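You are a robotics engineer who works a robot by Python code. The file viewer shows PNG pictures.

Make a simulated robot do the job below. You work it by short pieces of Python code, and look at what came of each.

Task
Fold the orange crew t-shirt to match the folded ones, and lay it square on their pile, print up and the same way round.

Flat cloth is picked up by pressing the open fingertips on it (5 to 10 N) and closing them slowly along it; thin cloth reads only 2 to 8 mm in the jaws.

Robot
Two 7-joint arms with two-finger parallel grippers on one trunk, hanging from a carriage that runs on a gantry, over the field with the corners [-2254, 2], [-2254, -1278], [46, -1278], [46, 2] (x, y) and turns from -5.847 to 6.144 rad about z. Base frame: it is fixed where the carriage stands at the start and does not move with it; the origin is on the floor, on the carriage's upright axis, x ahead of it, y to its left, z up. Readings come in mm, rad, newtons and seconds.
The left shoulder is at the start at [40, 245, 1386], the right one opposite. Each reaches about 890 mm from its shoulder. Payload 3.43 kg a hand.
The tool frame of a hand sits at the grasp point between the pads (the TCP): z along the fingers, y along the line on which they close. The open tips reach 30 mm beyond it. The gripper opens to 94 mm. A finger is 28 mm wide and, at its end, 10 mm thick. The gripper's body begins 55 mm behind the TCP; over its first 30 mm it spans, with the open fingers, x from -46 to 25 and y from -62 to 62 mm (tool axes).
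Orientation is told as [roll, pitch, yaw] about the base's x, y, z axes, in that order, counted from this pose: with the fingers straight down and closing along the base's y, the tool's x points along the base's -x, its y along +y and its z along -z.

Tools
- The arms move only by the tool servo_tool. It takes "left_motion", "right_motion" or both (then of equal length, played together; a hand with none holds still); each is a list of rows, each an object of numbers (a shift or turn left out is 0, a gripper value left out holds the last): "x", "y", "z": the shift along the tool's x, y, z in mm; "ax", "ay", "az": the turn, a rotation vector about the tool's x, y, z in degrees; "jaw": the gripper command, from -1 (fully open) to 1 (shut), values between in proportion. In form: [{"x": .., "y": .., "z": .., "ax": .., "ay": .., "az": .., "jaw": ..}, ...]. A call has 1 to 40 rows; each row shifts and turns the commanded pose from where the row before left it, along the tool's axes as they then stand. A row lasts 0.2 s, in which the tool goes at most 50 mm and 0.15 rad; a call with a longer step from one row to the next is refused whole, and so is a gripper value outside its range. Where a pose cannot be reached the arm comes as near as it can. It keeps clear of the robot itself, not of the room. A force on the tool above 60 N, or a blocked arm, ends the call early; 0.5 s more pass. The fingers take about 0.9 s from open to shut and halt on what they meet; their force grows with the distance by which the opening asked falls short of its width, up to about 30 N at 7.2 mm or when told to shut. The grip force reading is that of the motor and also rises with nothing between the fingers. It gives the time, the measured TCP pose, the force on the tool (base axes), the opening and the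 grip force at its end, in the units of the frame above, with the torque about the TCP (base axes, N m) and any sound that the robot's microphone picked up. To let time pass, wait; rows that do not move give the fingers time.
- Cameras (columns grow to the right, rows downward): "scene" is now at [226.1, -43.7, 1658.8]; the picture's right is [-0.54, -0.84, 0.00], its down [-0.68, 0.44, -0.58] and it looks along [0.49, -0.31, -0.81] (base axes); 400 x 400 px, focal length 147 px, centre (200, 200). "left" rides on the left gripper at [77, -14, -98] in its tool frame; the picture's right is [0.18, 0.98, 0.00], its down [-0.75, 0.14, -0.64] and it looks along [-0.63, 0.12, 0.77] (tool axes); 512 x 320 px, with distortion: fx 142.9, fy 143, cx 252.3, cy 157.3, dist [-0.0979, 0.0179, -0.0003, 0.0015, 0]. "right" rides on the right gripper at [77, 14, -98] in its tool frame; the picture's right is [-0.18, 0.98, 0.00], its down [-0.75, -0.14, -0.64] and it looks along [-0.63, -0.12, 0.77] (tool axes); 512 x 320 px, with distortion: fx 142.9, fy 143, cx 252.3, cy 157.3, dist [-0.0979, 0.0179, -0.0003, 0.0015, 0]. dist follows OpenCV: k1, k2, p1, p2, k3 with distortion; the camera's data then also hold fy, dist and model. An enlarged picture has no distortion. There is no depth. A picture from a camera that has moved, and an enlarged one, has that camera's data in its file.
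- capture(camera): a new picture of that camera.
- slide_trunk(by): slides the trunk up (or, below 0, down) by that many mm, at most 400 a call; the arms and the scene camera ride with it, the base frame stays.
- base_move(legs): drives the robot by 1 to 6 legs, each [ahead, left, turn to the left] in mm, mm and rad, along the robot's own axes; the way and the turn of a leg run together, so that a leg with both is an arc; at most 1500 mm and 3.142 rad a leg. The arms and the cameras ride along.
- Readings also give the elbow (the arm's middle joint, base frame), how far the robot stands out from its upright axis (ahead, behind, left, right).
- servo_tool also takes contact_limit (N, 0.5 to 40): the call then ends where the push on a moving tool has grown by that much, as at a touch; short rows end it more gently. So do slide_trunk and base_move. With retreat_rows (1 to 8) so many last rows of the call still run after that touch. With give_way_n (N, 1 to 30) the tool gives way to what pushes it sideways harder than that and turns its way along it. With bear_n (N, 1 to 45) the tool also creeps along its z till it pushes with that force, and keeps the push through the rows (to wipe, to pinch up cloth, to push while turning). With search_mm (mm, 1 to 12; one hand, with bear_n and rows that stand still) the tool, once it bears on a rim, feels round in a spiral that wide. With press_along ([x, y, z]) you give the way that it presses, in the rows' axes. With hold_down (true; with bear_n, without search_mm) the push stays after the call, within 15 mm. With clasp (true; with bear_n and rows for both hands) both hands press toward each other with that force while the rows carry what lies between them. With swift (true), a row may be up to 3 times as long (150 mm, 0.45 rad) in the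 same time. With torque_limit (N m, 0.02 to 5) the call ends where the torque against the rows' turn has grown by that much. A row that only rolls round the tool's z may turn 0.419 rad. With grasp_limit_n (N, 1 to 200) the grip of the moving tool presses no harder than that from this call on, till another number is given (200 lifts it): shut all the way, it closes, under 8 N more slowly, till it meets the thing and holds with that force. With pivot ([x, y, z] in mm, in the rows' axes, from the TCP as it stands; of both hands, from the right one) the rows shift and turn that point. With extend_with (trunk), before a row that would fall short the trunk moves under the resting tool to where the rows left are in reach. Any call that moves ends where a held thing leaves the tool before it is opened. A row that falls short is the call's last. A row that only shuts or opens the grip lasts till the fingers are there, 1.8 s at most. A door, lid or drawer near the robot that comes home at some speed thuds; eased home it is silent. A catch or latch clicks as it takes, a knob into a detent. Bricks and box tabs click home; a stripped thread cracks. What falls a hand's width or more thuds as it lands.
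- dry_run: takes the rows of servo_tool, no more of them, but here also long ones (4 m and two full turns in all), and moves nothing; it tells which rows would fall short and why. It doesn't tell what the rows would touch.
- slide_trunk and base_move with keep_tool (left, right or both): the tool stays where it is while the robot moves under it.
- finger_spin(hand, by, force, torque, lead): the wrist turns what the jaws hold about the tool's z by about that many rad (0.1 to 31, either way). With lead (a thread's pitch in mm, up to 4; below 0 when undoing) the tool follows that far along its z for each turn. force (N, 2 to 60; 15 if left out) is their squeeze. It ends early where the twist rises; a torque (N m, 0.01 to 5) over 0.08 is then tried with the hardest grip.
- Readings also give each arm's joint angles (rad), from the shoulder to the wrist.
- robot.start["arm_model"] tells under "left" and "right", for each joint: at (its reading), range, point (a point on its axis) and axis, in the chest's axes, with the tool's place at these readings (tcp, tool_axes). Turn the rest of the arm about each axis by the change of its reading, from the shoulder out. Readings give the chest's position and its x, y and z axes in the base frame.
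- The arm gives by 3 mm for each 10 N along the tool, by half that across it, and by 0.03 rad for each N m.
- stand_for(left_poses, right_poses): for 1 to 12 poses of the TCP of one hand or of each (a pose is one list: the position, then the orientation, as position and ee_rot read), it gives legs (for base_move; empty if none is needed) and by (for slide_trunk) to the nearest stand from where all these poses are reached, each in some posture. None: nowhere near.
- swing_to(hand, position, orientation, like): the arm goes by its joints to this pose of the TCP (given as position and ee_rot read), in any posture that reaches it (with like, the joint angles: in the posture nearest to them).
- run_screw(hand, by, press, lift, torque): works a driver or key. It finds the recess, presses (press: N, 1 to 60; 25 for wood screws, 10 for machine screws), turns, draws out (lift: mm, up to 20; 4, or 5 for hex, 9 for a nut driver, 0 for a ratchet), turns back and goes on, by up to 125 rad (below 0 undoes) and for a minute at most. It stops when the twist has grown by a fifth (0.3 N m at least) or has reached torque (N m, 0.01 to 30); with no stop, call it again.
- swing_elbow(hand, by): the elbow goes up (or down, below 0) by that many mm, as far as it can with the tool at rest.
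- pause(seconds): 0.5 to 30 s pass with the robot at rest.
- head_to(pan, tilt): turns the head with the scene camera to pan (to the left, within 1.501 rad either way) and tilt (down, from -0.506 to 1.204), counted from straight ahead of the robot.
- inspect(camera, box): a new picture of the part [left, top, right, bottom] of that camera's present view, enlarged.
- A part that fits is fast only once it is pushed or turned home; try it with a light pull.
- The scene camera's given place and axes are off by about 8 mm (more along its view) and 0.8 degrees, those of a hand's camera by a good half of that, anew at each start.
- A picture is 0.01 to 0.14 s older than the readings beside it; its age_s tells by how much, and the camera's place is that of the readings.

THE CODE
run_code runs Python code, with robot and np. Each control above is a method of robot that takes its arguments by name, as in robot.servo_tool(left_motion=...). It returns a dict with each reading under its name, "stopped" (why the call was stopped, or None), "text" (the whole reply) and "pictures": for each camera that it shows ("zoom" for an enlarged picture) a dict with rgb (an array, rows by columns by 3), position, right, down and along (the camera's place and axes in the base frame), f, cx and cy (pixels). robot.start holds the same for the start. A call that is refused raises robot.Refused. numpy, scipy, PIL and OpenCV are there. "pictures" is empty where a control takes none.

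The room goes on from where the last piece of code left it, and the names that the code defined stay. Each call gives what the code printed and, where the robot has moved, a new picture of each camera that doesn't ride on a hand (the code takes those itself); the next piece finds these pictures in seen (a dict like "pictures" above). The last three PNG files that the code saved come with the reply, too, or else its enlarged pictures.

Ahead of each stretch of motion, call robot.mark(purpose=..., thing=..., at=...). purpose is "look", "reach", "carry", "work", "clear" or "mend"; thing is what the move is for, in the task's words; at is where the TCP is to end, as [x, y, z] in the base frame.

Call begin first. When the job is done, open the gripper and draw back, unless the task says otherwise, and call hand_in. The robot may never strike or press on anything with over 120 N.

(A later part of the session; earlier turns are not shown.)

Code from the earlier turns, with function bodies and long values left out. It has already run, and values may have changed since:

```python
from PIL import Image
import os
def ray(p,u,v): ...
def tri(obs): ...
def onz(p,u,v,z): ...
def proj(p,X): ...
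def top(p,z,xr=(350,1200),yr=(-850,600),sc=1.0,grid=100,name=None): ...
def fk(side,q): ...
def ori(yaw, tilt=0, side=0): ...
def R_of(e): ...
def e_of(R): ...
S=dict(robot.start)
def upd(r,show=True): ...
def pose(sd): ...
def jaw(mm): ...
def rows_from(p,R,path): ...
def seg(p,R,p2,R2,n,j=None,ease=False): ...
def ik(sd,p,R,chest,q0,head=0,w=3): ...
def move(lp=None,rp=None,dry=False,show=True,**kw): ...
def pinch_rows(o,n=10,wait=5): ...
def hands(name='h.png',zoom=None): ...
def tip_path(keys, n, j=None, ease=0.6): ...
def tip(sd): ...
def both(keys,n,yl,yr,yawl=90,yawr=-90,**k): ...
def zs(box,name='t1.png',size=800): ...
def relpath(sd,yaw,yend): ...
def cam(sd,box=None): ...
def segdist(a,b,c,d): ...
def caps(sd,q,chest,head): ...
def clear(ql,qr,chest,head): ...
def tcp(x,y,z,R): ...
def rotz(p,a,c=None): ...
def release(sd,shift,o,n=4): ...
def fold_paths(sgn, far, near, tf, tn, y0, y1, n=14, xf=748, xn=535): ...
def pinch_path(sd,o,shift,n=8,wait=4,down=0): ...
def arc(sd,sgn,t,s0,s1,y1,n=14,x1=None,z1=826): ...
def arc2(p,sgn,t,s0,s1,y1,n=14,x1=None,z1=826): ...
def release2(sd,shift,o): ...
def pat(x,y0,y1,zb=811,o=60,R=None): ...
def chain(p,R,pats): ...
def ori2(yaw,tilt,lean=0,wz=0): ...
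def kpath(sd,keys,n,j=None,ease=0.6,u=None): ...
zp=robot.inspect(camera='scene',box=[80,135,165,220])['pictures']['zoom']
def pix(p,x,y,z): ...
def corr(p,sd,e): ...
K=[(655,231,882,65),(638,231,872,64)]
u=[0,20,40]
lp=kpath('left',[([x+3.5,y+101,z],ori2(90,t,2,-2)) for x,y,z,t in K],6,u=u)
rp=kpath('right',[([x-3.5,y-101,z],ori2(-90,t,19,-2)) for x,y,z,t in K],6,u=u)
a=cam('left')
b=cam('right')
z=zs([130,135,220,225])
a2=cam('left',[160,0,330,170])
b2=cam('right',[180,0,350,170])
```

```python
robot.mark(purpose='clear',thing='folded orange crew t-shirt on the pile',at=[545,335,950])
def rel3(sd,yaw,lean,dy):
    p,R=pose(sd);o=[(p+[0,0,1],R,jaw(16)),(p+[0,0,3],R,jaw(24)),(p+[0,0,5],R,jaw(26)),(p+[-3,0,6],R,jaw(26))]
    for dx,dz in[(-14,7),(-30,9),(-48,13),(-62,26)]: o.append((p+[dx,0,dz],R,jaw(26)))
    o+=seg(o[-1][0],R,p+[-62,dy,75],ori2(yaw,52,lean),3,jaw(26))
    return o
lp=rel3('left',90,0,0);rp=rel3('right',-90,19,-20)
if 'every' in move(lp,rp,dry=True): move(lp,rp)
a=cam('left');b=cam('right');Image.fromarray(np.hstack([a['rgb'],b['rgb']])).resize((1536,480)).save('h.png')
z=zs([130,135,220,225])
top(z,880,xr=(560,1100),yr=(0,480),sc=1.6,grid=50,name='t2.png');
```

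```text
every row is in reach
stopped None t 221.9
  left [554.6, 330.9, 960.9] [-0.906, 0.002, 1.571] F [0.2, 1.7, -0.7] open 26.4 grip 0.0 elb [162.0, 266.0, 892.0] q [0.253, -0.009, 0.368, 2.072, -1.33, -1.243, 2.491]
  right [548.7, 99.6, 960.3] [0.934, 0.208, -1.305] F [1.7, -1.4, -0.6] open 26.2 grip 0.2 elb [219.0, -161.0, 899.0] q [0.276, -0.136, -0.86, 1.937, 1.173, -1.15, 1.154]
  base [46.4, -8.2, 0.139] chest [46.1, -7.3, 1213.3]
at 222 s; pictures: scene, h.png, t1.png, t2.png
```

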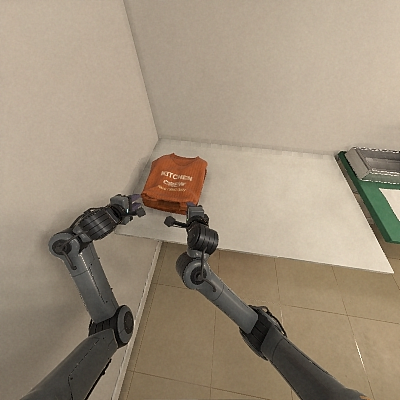

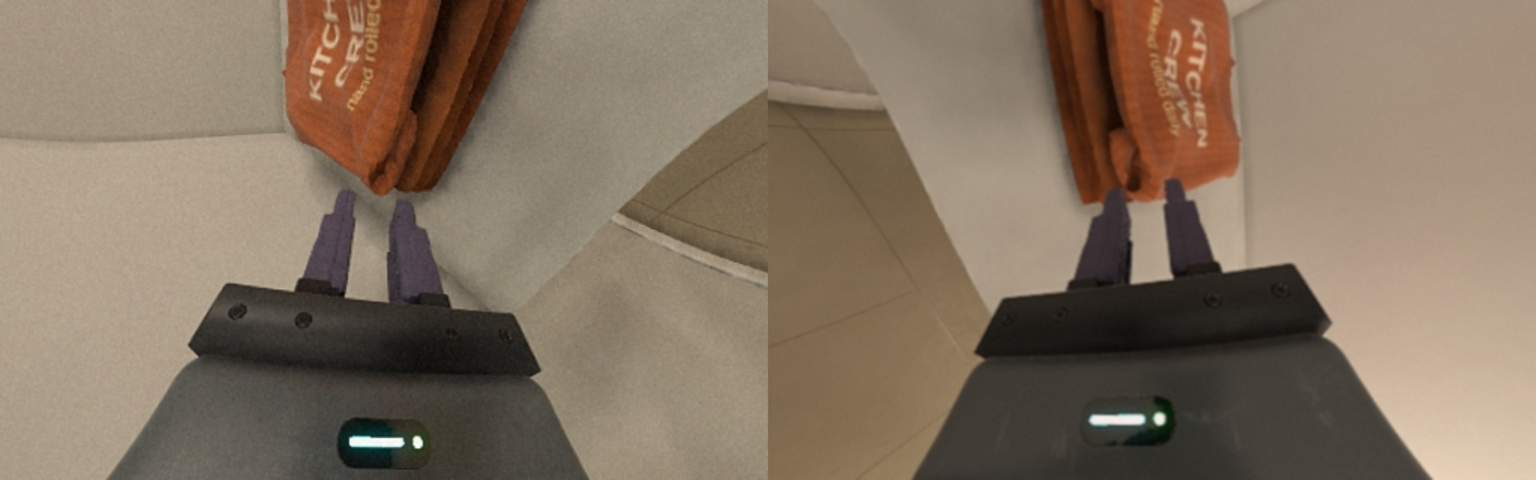

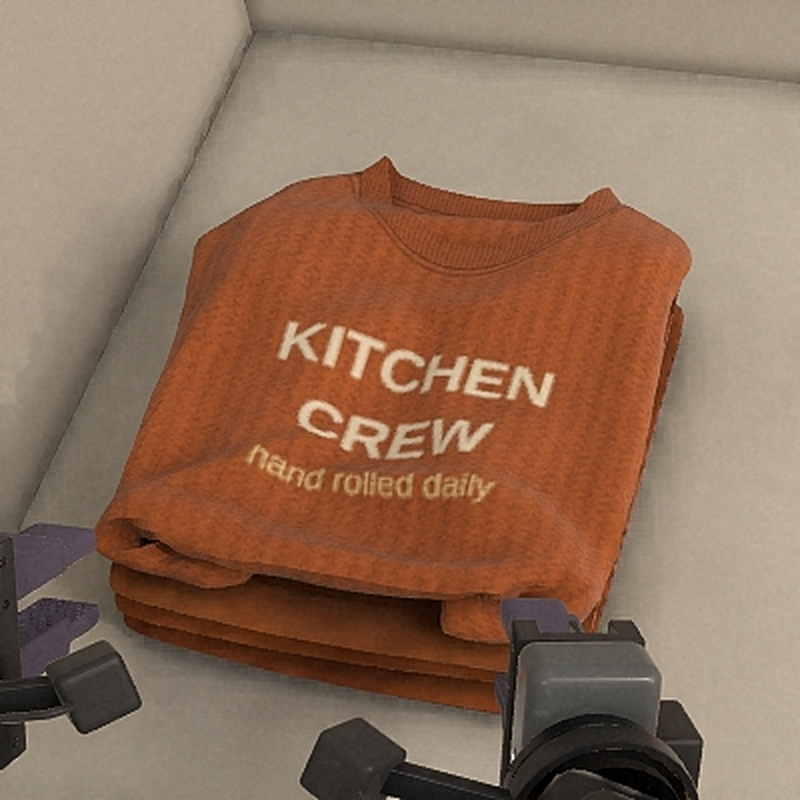

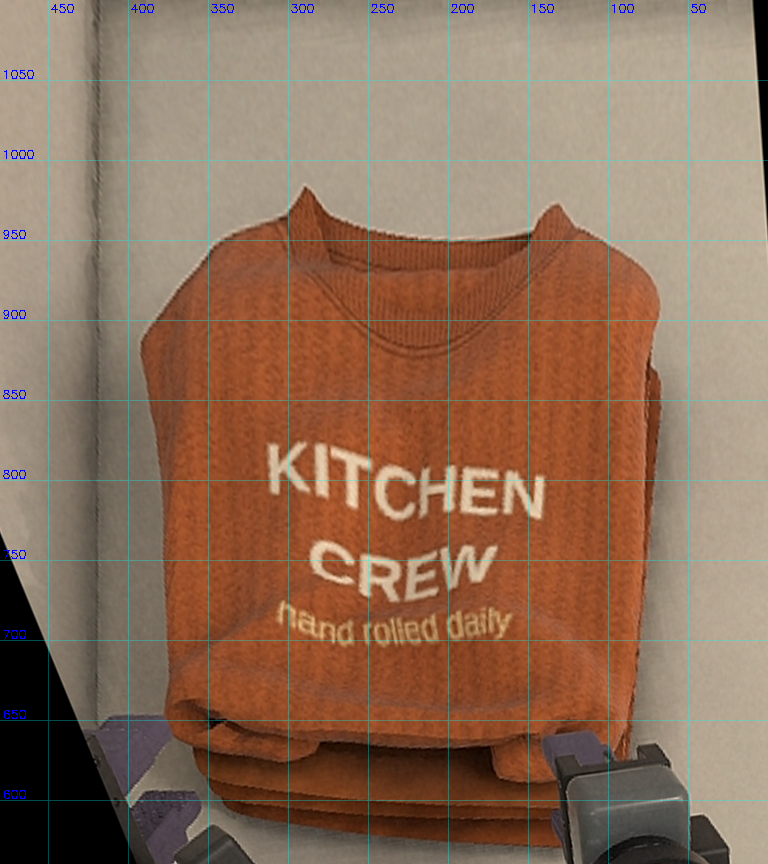

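```python
a2=cam('left',[170,0,330,140]);b2=cam('right',[180,0,340,150])
Image.fromarray(np.rot90(a2['rgb'],-1)).resize((640,1024),Image.LANCZOS).save('h1.png');Image.fromarray(np.rot90(b2['rgb'],1)).resize((640,1024),Image.LANCZOS).save('h2.png')
Image.fromarray(np.hstack([np.array(Image.open('h1.png')),np.array(Image.open('h2.png'))])).save('h.png')
os.remove('h1.png');os.remove('h2.png')
print(a2['rgb'].shape,a2['position'],b2['position'])
ch=np.array(S['chest position'])
for c in caps('left',np.array(S['left_joint angles']),ch,0.139): print(c[0].round(),c[1].round(),c[2])
```

```text
(320, 512, 3) [ 485.16713987  250.49660984 1032.13511825] [ 467.48227326  135.85720251 1043.15008426]
[  52.  242. 1213.] [162. 266. 893.] 52
[162. 266. 893.] [ 358.  390. 1058.] 45
[ 358.  390. 1058.] [ 405.  331. 1078.] 55
[ 405.  331. 1078.] [ 488.  331. 1013.] 45
[ 525.  341. 1036.] [475. 341. 973.] 36
[ 477.  291. 1040.] [ 486.  254. 1033.] 22
at 222 s; pictures: h.png
```

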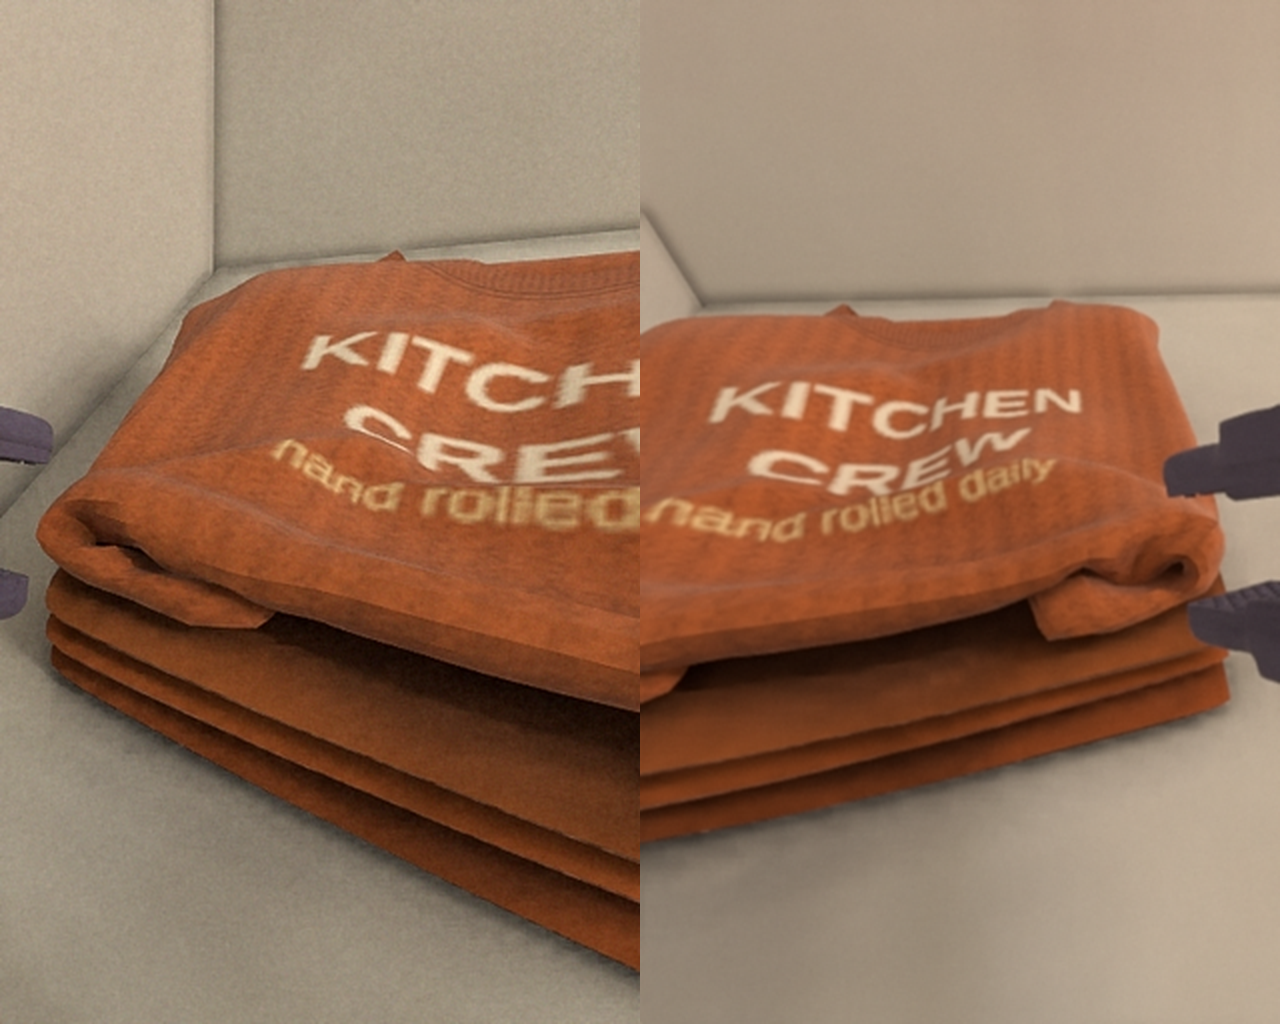

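```python
Lp=lambda X,Y:(a2,Y/2,319-X/2);Rp_=lambda X,Y:(b2,511-Y/2,(X-640)/2);Sp=lambda X,Y:(z,X/2,Y/2)
for nm,o in [('Lpeak',[Lp(397,250),Rp_(845,304),Sp(386,157)]),('Rpeak',[Rp_(1058,299),Sp(609,187)]),('K',[Lp(303,368),Rp_(712,420),Sp(279,358)]),('N',[Rp_(1080,412),Sp(549,406)]),
  ('Lsh',[Lp(190,310),Sp(197,238)]),('Rsh',[Rp_(1157,325),Sp(690,255)]),('FL',[Lp(38,535),Sp(97,540)]),('neck',[Lp(580,298),Rp_(950,348),Sp(460,272)]),
  ('h',[Lp(275,455),Rp_(645,518),Sp(249,463)]),('R of CREW',[Lp(420,468),Rp_(815,490),Sp(352,448)]),('flapL',[Lp(275,615),Rp_(686,668),Sp(250,575)]),('flapR',[Rp_(1030,600),Sp(443,603)]),('Ltop',[Lp(270,272),Rp_(670,322),Sp(295,183)])]:
    print(nm,*tri(o))
```

```text
Lpeak [994.2 290.5 866.8] [3.6, 3.6, 3.1]
Rpeak [993.1 136.3 863.2] [2.7, 2.7]
K [786.8 304.1 883.2] [3.3, 2.0, 3.8]
N [784.9 139.3 869.1] [1.5, 1.5]
Lsh [889.2 391.  876.4] [3.2, 3.2]
Rsh [931.1  67.8 863.5] [2.6, 2.6]
FL [660.4 385.1 856.6] [1.1, 1.1]
neck [878.2 210.5 876.1] [4.7, 2.9, 5.6]
h [701.4 296.4 888.7] [3.3, 2.0, 3.7]
R of CREW [730.3 251.6 872.3] [3.6, 4.9, 4.1]
flapL [641.3 281.1 865. ] [3.9, 2.3, 6.1]
flapR [638.3 172.5 867.7] [2.8, 2.8]
Ltop [940.1 354.3 878.3] [2.8, 16.1, 13.4]
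at 222 s; pictures: none, as the robot has not moved
```

```python
robot.mark(purpose='work',thing='smooth the front edge of the orange crew t-shirt square with the pile',at=[645,330,884])
Rl_=ori2(90,50,2);Rr_=ori2(-90,50,19)
lp=kpath('left',[([660,330,925],Rl_),([692,330,900],Rl_),([694,330,868],Rl_)],9,j=1.0,u=[0,90,130,165])
rp=kpath('right',[([652,130,925],Rr_),([684,134,900],Rr_),([686,134,868],Rr_)],9,j=1.0,u=[0,90,130,165])
if 'every' in move(lp,rp,dry=True):
    move(lp,rp)
    pl,Rl=pose('left');pr,Rr=pose('right')
    lp=[(pl,Rl,1.0)]*3+seg(pl,Rl,pl+[-24,-3,0],Rl,5,1.0);rp=[(pr,Rr,1.0)]*3+seg(pr,Rr,pr+[-22,0,0],Rr,5,1.0)
    pa=(Rl.T@[0,0,-1]+Rr.T@[0,0,-1]);print(Rl.T@[0,0,-1],Rr.T@[0,0,-1])
z=zs([130,135,220,225])
```

```text
every row is in reach
stopped None t 224.1
  left [671.2, 329.1, 892.4] [-0.883, -0.023, 1.6] F [-4.8, 0.4, 11.9] open 0.0 grip 20.9 elb [182.0, 363.0, 924.0] q [0.374, 0.319, -0.171, 1.634, -0.48, -0.991, 2.21]
  right [663.8, 125.1, 893.2] [0.915, 0.206, -1.305] F [-4.3, -3.4, 15.6] open 0.0 grip 22.0 elb [256.0, -156.0, 915.0] q [0.38, -0.155, -0.592, 1.51, 0.375, -0.99, 1.778]
  base [46.2, -8.3, 0.139] chest [46.1, -7.3, 1214.2]
[0.02299797 0.77244251 0.63466816] [-0.20454612 -0.77580538  0.59689773]
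at 224 s; pictures: scene, t1.png
```

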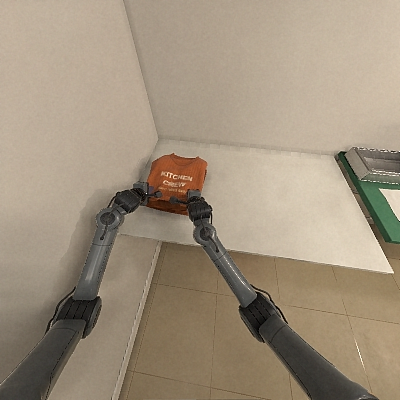

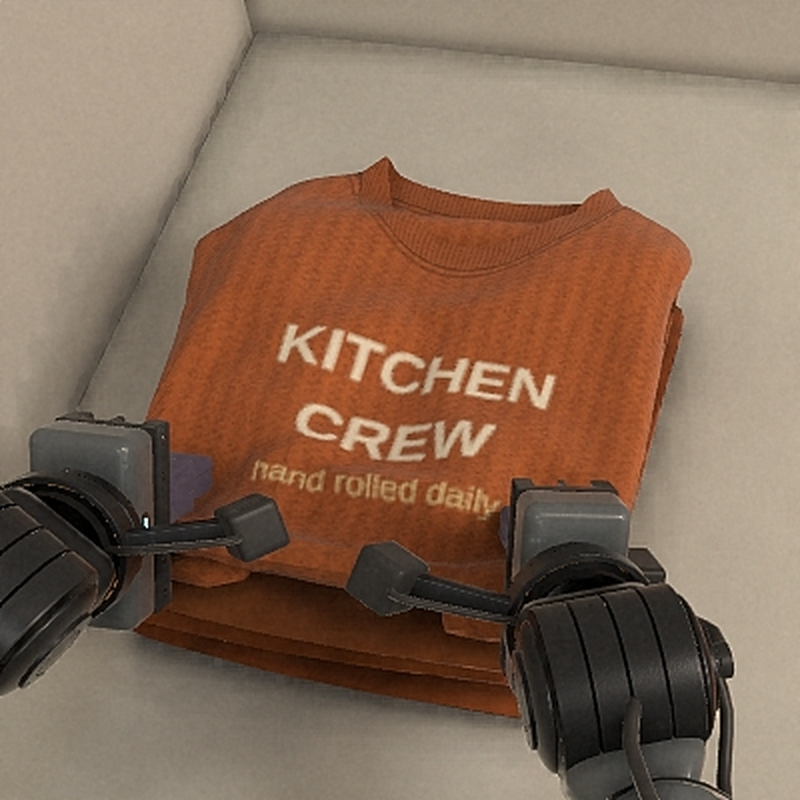

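```python
pl,Rl=pose('left');pr,Rr=pose('right')
def smooth(p,R,up,dx,dy):
    p1=p+[0,0,up];p2=p1+[dx,dy,-1]
    return seg(p,R,p1,R,1,1.0)+seg(p1,R,p2,R,5,1.0)+[(p2,R,1.0)]+seg(p2,R,p2+[-25,0,70],R,4,1.0,ease=True)
move(smooth(pl,Rl,3,-22,-3),smooth(pr,Rr,4,-20,0))
z=zs([130,135,220,225])
top(z,872,xr=(560,1100),yr=(0,480),sc=1.6,grid=50,name='t2.png');
a=cam('left');b=cam('right');Image.fromarray(np.hstack([a['rgb'],b['rgb']])).resize((1536,480)).save('h.png')
```

```text
stopped None t 228.0
  left [623.1, 326.9, 958.3] [-0.873, -0.026, 1.601] F [0.8, 0.7, -3.2] open 0.0 grip 21.4 elb [184.0, 323.0, 911.0] q [0.346, 0.175, 0.082, 1.869, -0.876, -1.23, 2.344]
  right [618.3, 126.1, 958.5] [0.897, 0.206, -1.309] F [0.2, 0.0, -0.7] open 0.0 grip 22.0 elb [274.0, -172.0, 919.0] q [0.438, -0.087, -0.766, 1.723, 0.621, -1.232, 1.714]
  base [46.4, -8.2, 0.139] chest [45.6, -7.2, 1213.5]
at 228 s; pictures: scene, t1.png, t2.png, h.png
```

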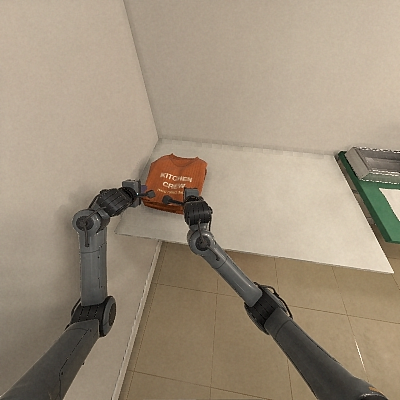

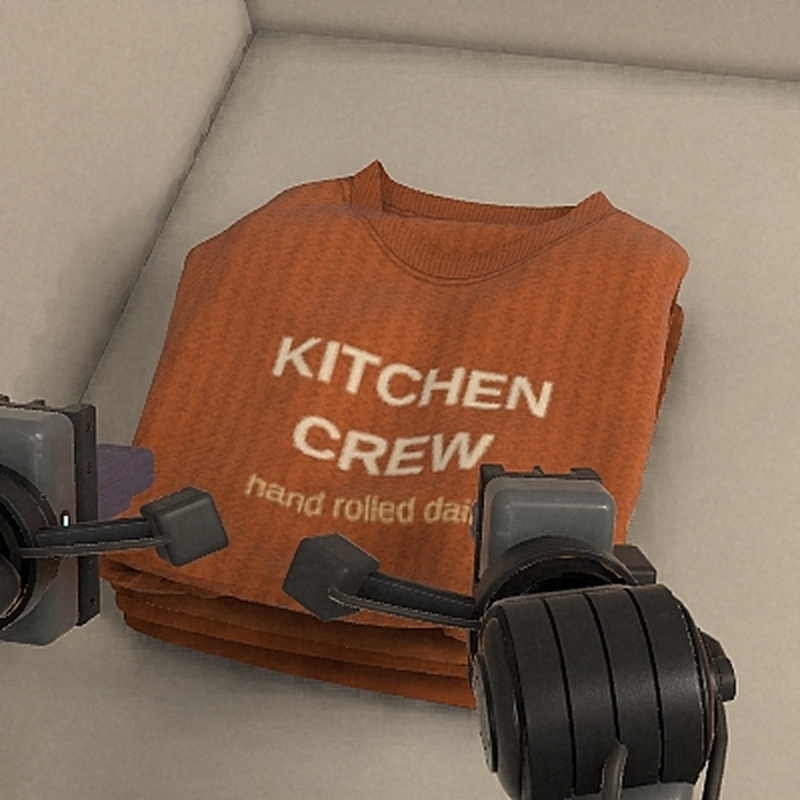

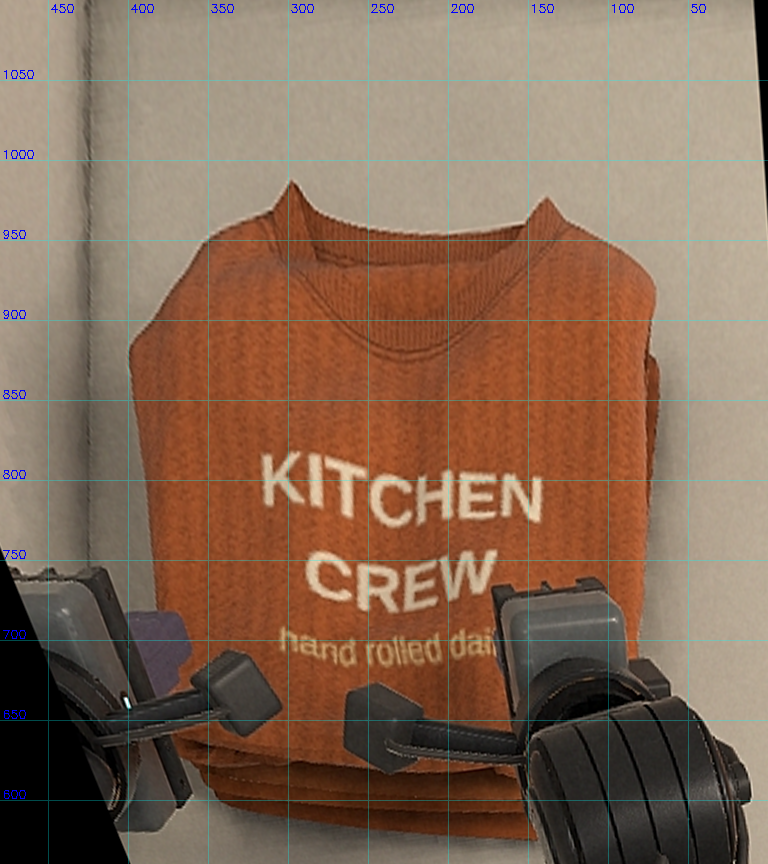

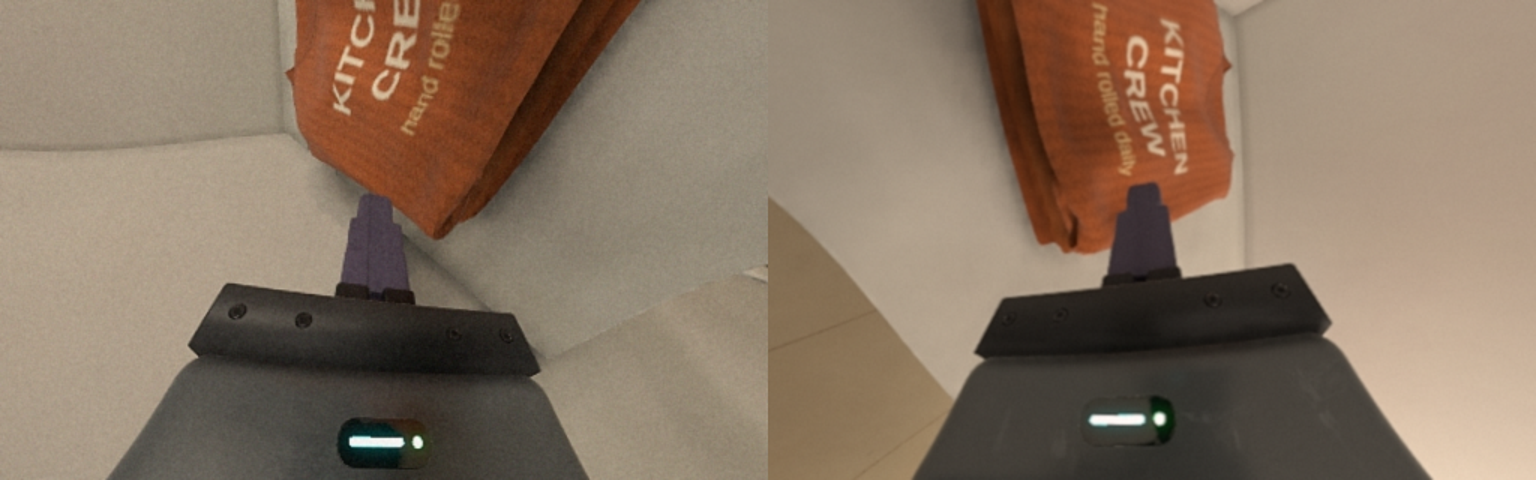

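```python
robot.mark(purpose='reach',thing='left shoulder of the folded orange crew t-shirt',at=[800,340,975])
Rl_=ori2(90,42,12)
lp=kpath('left',[([835,355,950],Rl_)],9,j=jaw(46))
pr,Rr=pose('right');rp=seg(pr,Rr,pr+[-30,-60,25],Rr,9,jaw(60),ease=True)
if 'every' in move(lp,rp,dry=True):
    move(lp,rp)
    r=upd(robot.base_move(legs=[[0,0,-0.70]],keep_tool='left'));print(r['text'][-100:])
    for c in caps('left',np.array(S['left_joint angles']),np.array(S['chest position']),S['robot x, y, heading'][2]): print(c[0].round(),c[1].round(),c[2])
a=cam('left');Image.fromarray(a['rgb']).resize((1024,640)).save('h.png')
top(a,865,xr=(600,1050),yr=(200,500),sc=2,grid=20,name='t2.png');
```

```text
every row is in reach
stopped None t 230.2
  left [815.8, 347.6, 972.4] [-0.745, -0.152, 1.709] F [-1.7, 1.8, -1.2] open 45.6 grip 0.0 elb [338.0, 339.0, 1059.0] q [1.005, 0.202, -0.405, 0.911, -0.382, -1.08, 2.155]
  right [587.9, 65.2, 983.2] [0.897, 0.208, -1.311] F [2.3, -1.2, -0.3] open 59.6 grip 0.1 elb [271.0, -226.0, 909.0] q [0.4, 0.07, -0.784, 1.977, 0.703, -1.372, 1.672]
  base [46.4, -8.2, 0.139] chest [45.7, -7.2, 1213.6]
stopped None t 236.3
  left [816.5, 346.4, 971.9] [-0.744, -0.152, 1.703] F [2.2, -1.2, -2.5] open 45.6 grip 0.0 elb [393.0, 292.0, 949.0] q [0.264, 0.538, 0.792, 1.635, -0.88, -1.37, 2.292]
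  right [506.7, -302.0, 983.3] [0.897, 0.208, -2.012] F [0.4, 0.0, 0.2] open 59.6 grip 0.0 elb [76.0, -320.0, 910.0] q [0.4, 0.07, -0.784, 1.977, 0.703, -1.372, 1.672]
  base [44.3, -8.2, -0.567] chest [45.8, -7.1, 1213.6]
.8458, -0.5335, 0.0], [0.5335, 0.8458, 0.0001], [0.0, -0.0001, 1.0]]
head pan, tilt: [-0.002, 1.002]
[ 212.  179. 1214.] [395. 291. 950.] 52
[395. 291. 950.] [ 634.  353. 1091.] 45
[ 634.  353. 1091.] [ 693.  306. 1111.] 55
[ 693.  306. 1111.] [ 762.  327. 1034.] 45
[ 801.  339. 1052.] [741. 340. 998.] 36
[ 762.  283. 1056.] [ 774.  249. 1041.] 22
at 236 s; pictures: scene, h.png, t2.png
```

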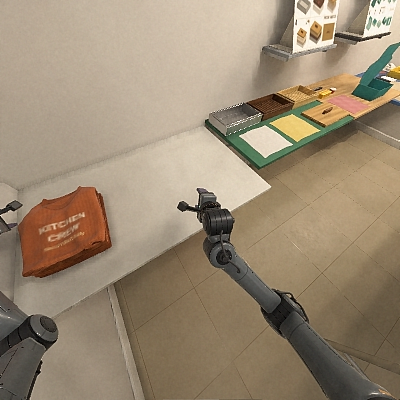

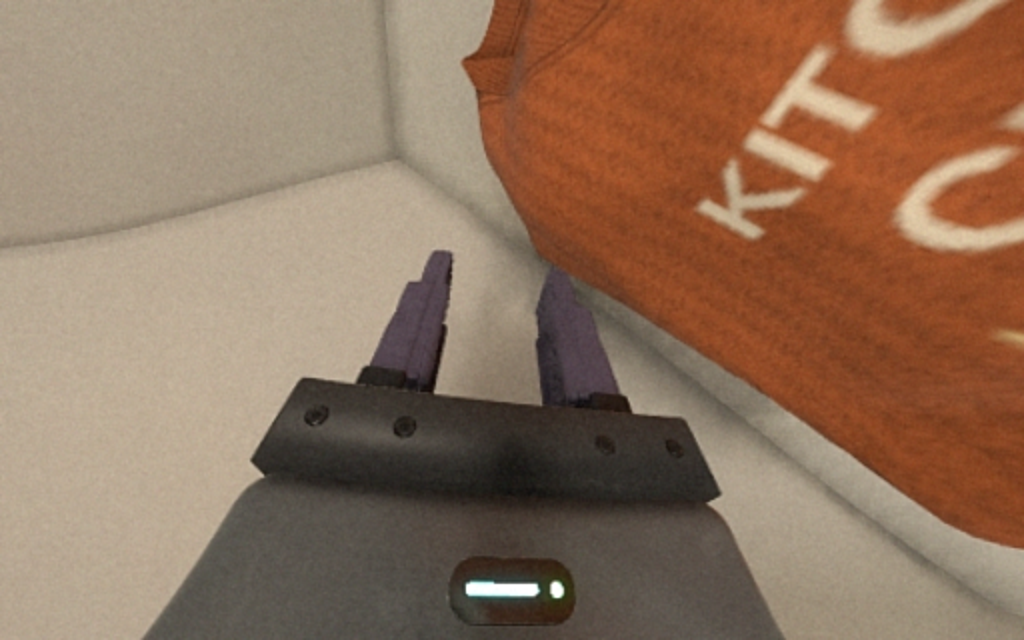

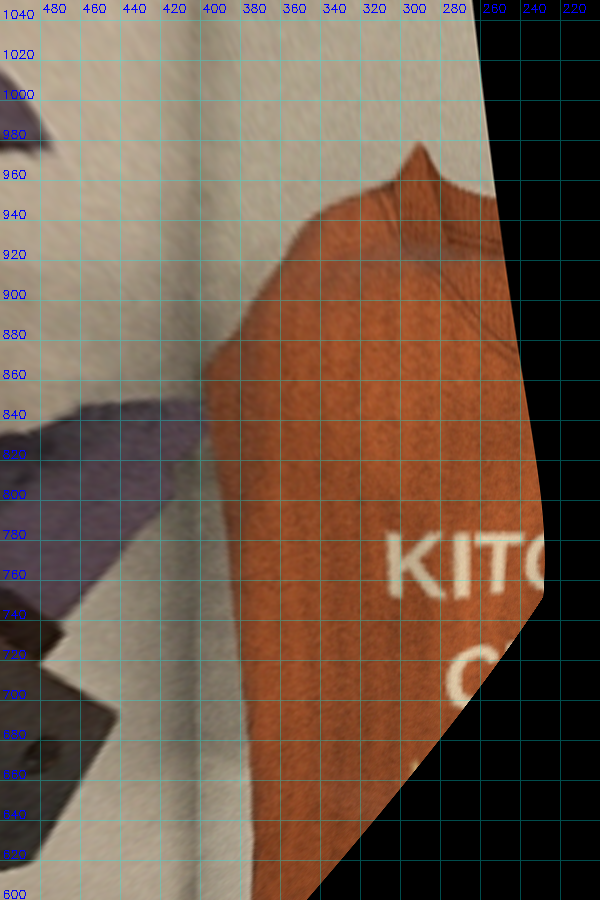

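```python
robot.mark(purpose='work',thing='square the left shoulder of the orange crew t-shirt with the pile',at=[828,378,883])
Rn=ori2(90,4,22)
lp=kpath('left',[([833,408,915],ori2(90,14,20)),([832,421,885],Rn),([832,422,856],Rn)],11,j=jaw(50),u=[0,90,125,155])
push=seg(lp[-1][0],Rn,tcp(832,389,856,Rn),Rn,5,jaw(50))
if 'every' in move(lp+push,dry=True):
    move(lp)
    for c in caps('left',np.array(S['left_joint angles']),np.array(S['chest position']),S['robot x, y, heading'][2]): print(c[0].round(),c[1].round(),c[2])
a=cam('left');Image.fromarray(a['rgb']).resize((1024,640)).save('h.png')
z=zs([0,170,130,300])
```

```text
every row is in reach
stopped None t 238.8
  left [829.4, 411.4, 883.3] [-0.077, -0.384, 1.604] F [0.8, 1.6, -1.7] open 49.6 grip 0.1 elb [473.0, 310.0, 1040.0] q [0.592, 0.792, 0.414, 0.862, -0.733, -1.625, 2.08]
  right [506.6, -302.2, 983.3] [0.897, 0.208, -2.012] F [0.4, 0.1, 0.2] open 59.6 grip 0.0 elb [77.0, -320.0, 910.0] q [0.4, 0.07, -0.784, 1.977, 0.703, -1.372, 1.672]
  base [44.3, -8.2, -0.567] chest [45.7, -7.3, 1213.6]
[ 212.  179. 1214.] [ 474.  308. 1040.] 52
[ 474.  308. 1040.] [ 750.  373. 1064.] 45
[ 750.  373. 1064.] [ 819.  336. 1058.] 55
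[ 819.  336. 1058.] [826. 376. 961.] 45
[866. 391. 954.] [786. 391. 948.] 36
[839. 329. 970.] [841. 299. 945.] 22
at 239 s; pictures: scene, h.png, t1.png
```

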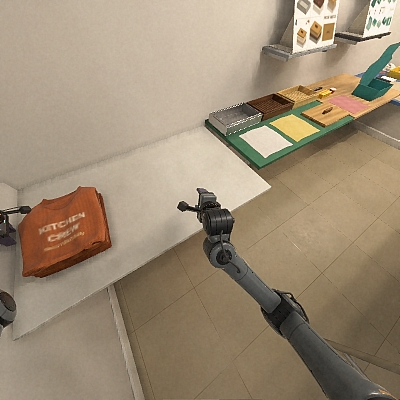

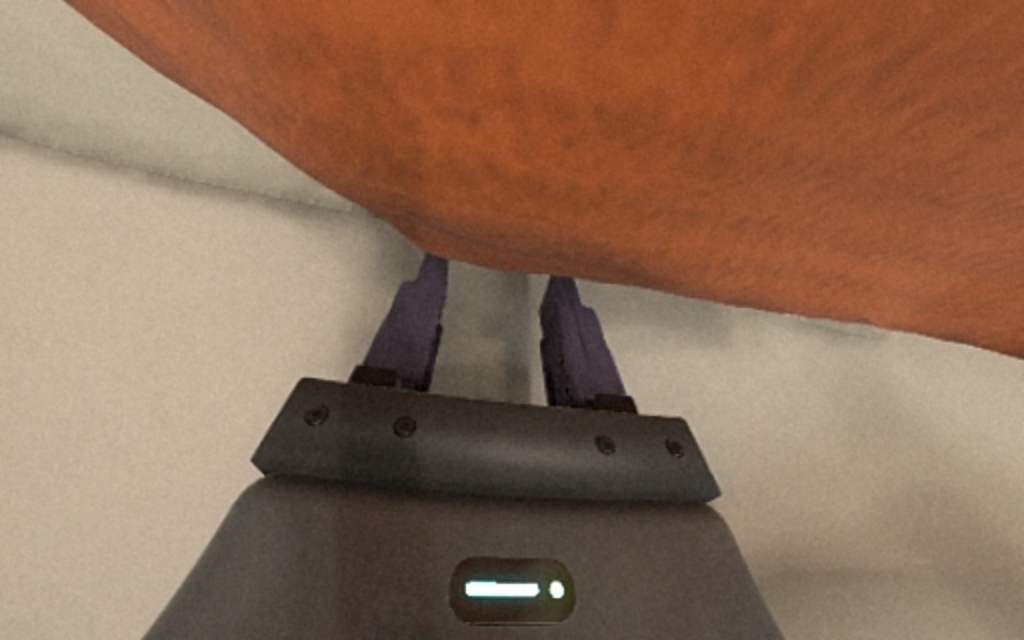

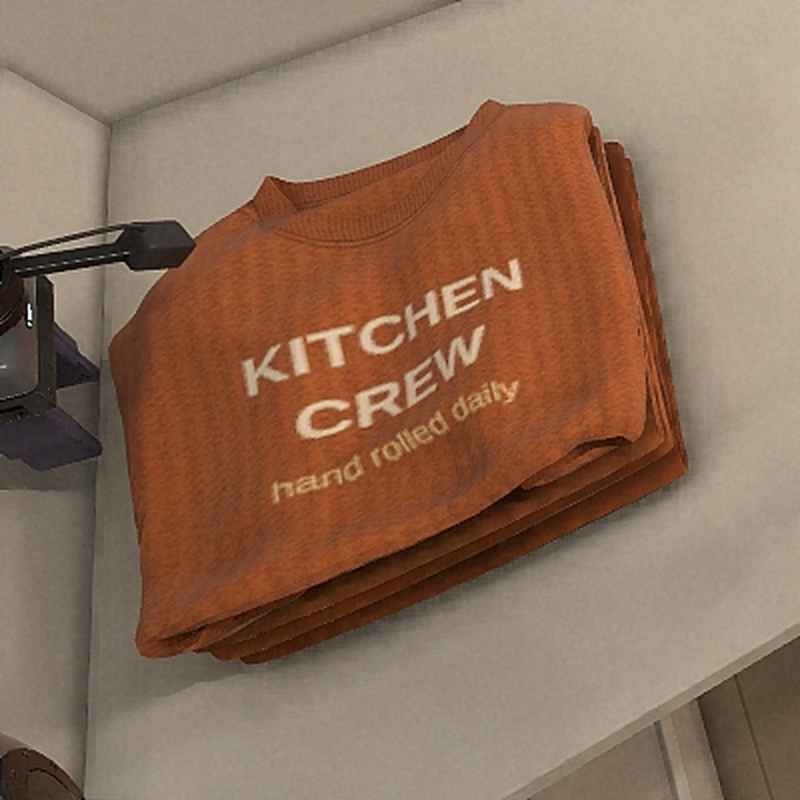

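```python
p,R=pose('left')
lp=seg(p,R,p+[0,-32,0],R,6,jaw(50),ease=True);lp+=lp[-1:]
lp+=seg(lp[-1][0],R,p+[0,-12,6],R,2,jaw(50))
move(lp)
robot.mark(purpose='clear',thing='folded orange crew t-shirt on the pile',at=[800,360,985])
lp=kpath('left',[([831,410,900],Rn),([815,378,960],ori2(90,24,18))],7,j=jaw(60),u=[0,45,115])
if 'every' in move(lp,dry=True): move(lp)
a=cam('left');Image.fromarray(a['rgb']).resize((1024,640)).save('h.png')
z=zs([0,170,130,300])
A=top(a,868,xr=(560,1050),yr=(200,480),sc=1.6,grid=50);B=top(z,872,xr=(560,1050),yr=(0,480),sc=1.6,grid=50)
Image.fromarray(np.hstack([A,B])).save('t2.png')
```

```text
stopped None t 241.0
  left [830.4, 398.8, 889.7] [-0.077, -0.384, 1.602] F [-0.6, -0.6, -1.8] open 49.6 grip 0.1 elb [475.0, 305.0, 1039.0] q [0.613, 0.777, 0.419, 0.878, -0.784, -1.66, 2.128]
  right [506.7, -302.1, 983.3] [0.897, 0.208, -2.012] F [0.2, 0.3, -0.5] open 59.6 grip 0.1 elb [77.0, -320.0, 909.0] q [0.403, 0.072, -0.785, 1.977, 0.705, -1.374, 1.672]
  base [44.3, -8.2, -0.567] chest [45.8, -7.2, 1212.8]
every row is in reach
stopped None t 242.8
  left [803.0, 368.7, 986.0] [-0.44, -0.286, 1.703] F [2.1, 1.6, -3.6] open 59.6 grip 0.0 elb [445.0, 260.0, 981.0] q [0.51, 0.539, 0.808, 1.478, -0.977, -1.796, 2.171]
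  right [506.9, -302.0, 983.2] [0.897, 0.208, -2.012] F [1.1, 0.0, -0.5] open 59.6 grip 0.1 elb [76.0, -319.0, 910.0] q [0.4, 0.07, -0.784, 1.977, 0.703, -1.37, 1.672]
  base [44.3, -8.2, -0.567] chest [46.0, -7.1, 1213.8]
at 243 s; pictures: scene, h.png, t1.png, t2.png
```

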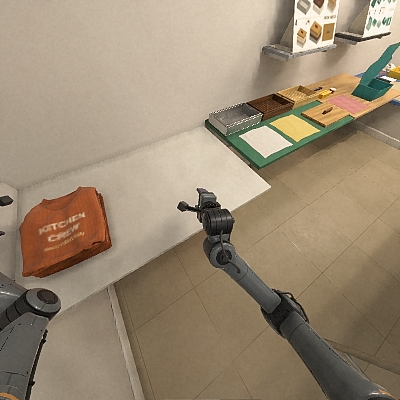

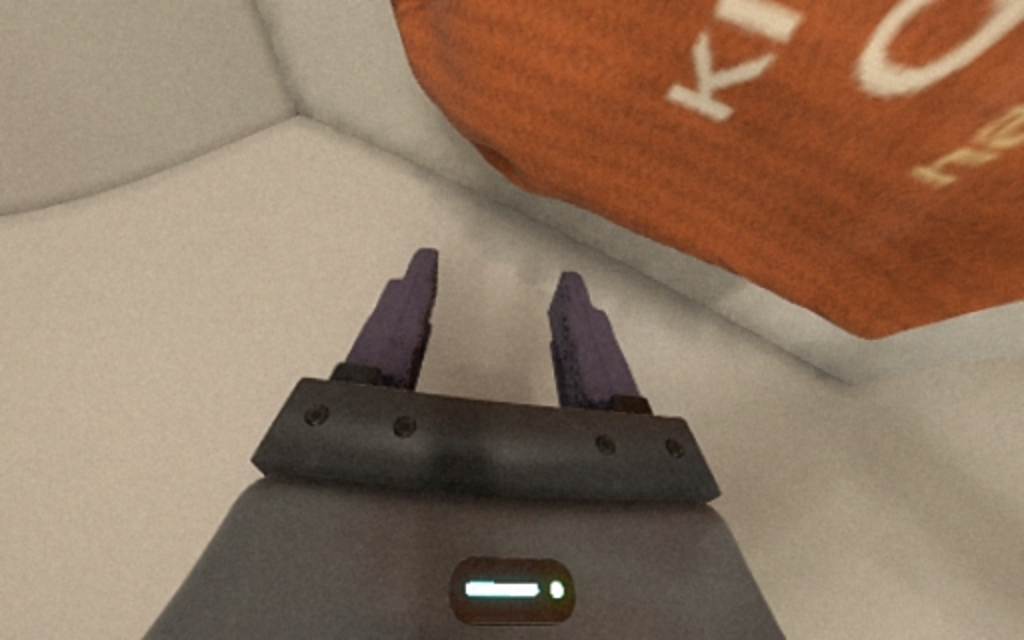

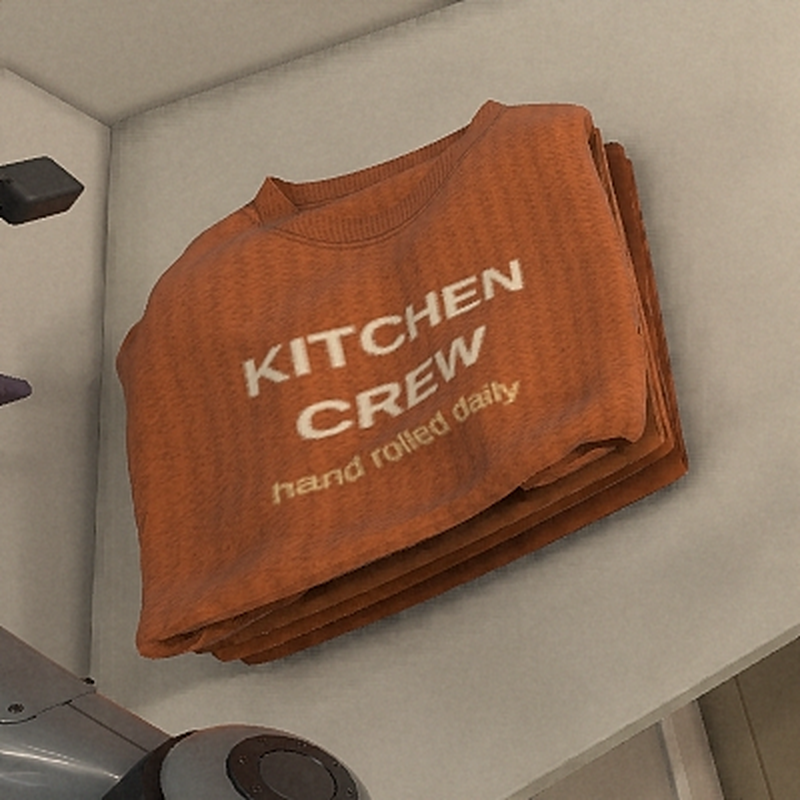

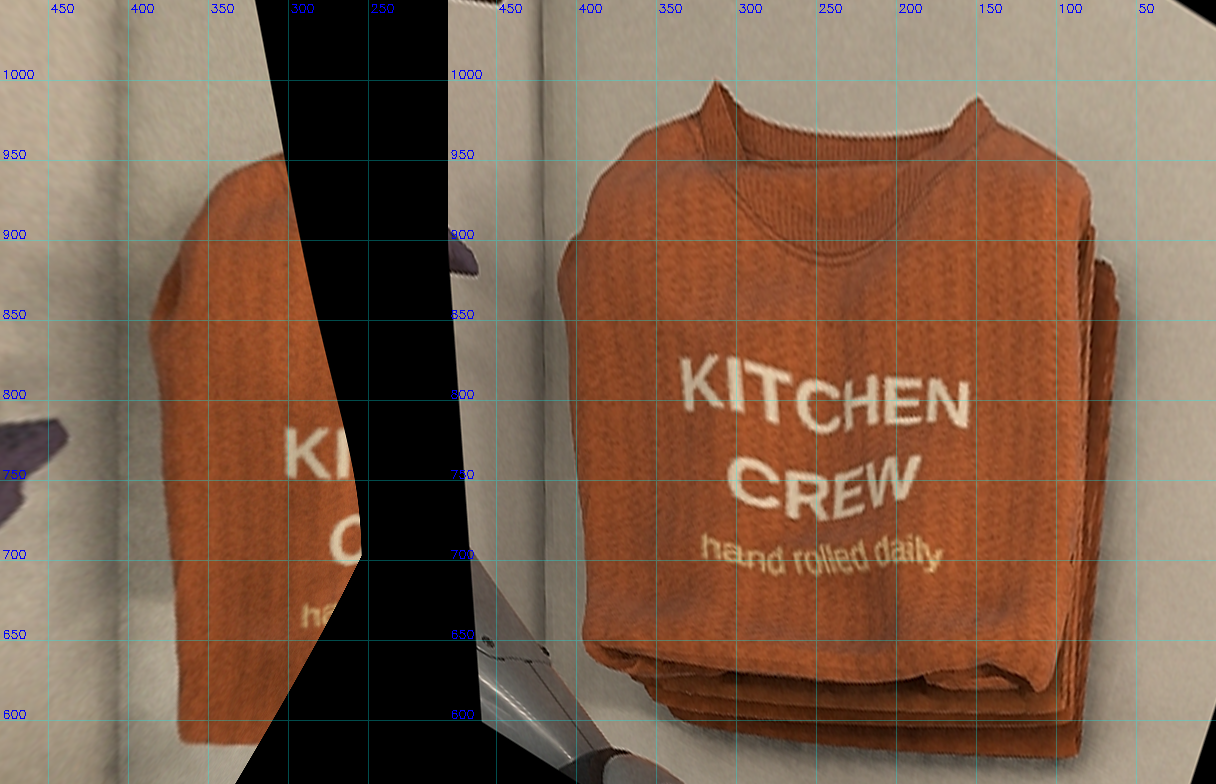

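```python
robot.mark(purpose='clear',thing='folded orange crew t-shirt on the pile',at=[660,0,1020])
lp=kpath('left',[([770,250,995],ori2(90,36,10,-5)),([680,-20,1000],ori2(90,48,0,-28))],14,j=-1.0,u=[0,140,420])
pr,Rr=pose('right');rp=[(pr,Rr,-1.0)]*14
if 'every' in move(lp,rp,dry=True): move(lp,rp)
z=zs([0,165,130,295])
A=top(z,868,xr=(560,1050),yr=(0,480),sc=1.4,grid=50);B=top(zp,848,xr=(560,1050),yr=(0,480),sc=1.4,grid=50)
Image.fromarray(np.hstack([A,B])).save('t2.png')
a=cam('left');Image.fromarray(a['rgb']).resize((1024,640)).save('h.png')
```

```text
every row is in reach
stopped None t 247.2
  left [660.9, -9.2, 1021.2] [-0.831, 0.003, 1.082] F [0.0, 0.9, -1.1] open 93.6 grip 0.0 elb [285.0, 97.0, 892.0] q [0.23, -0.113, 0.257, 2.265, 0.028, -1.644, 1.321]
  right [506.8, -302.0, 983.3] [0.897, 0.208, -2.012] F [1.3, -0.2, 0.2] open 93.6 grip 0.0 elb [77.0, -320.0, 909.0] q [0.401, 0.07, -0.784, 1.977, 0.703, -1.372, 1.672]
  base [44.3, -8.2, -0.567] chest [45.9, -7.0, 1213.4]
at 247 s; pictures: scene, t1.png, t2.png, h.png
```

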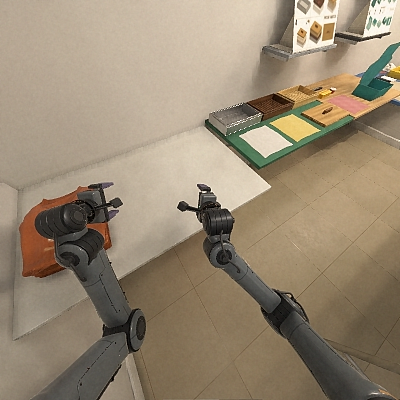

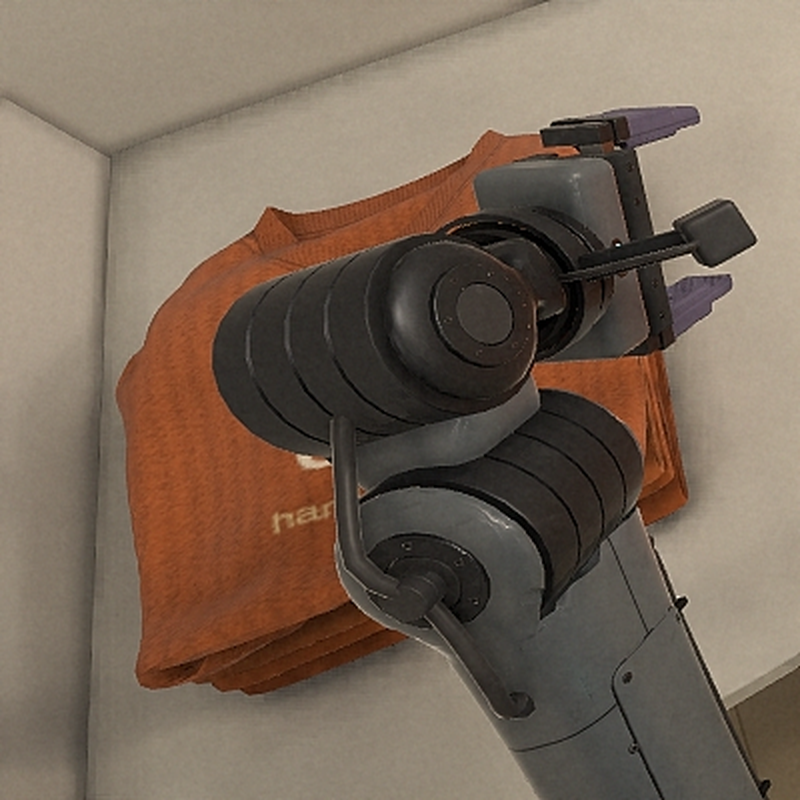

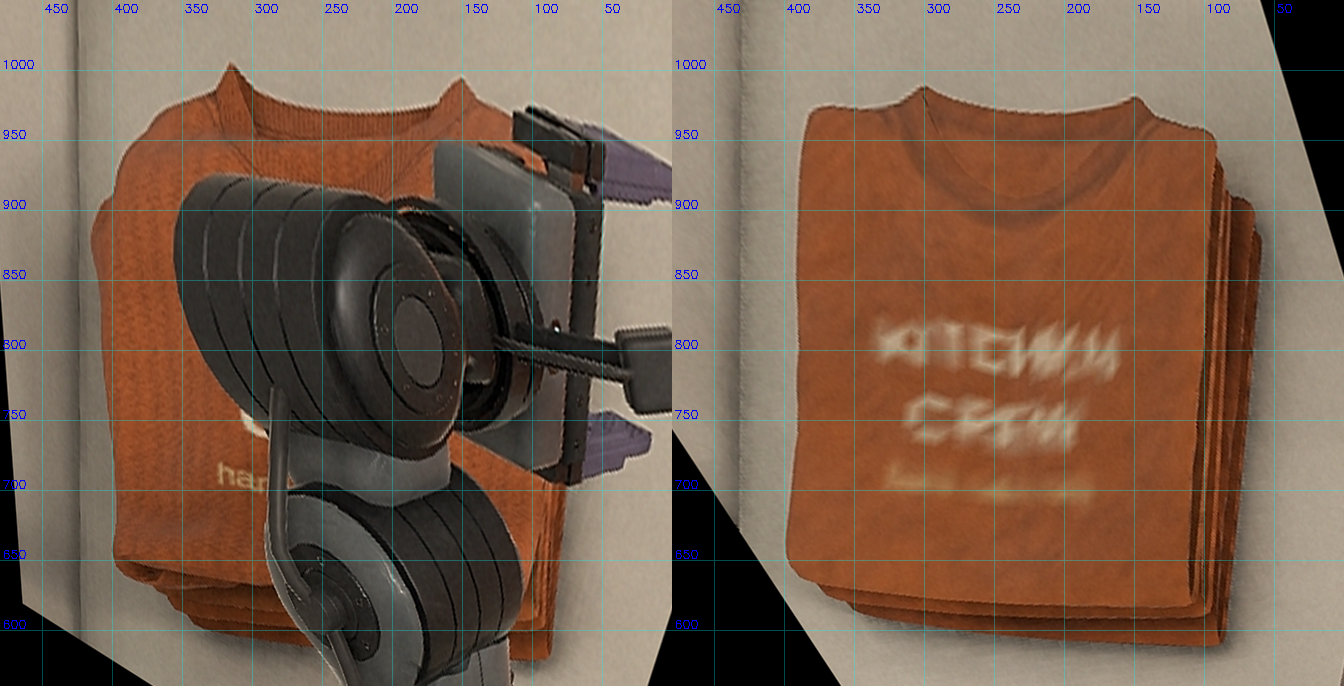

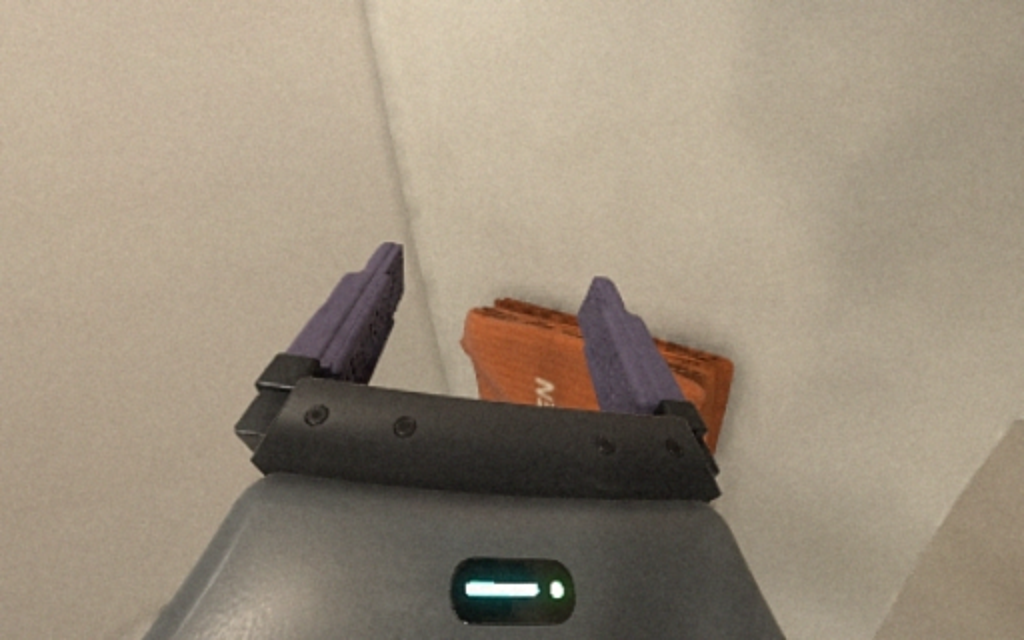

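Request:
hand_in()

```text
Handed in.
```

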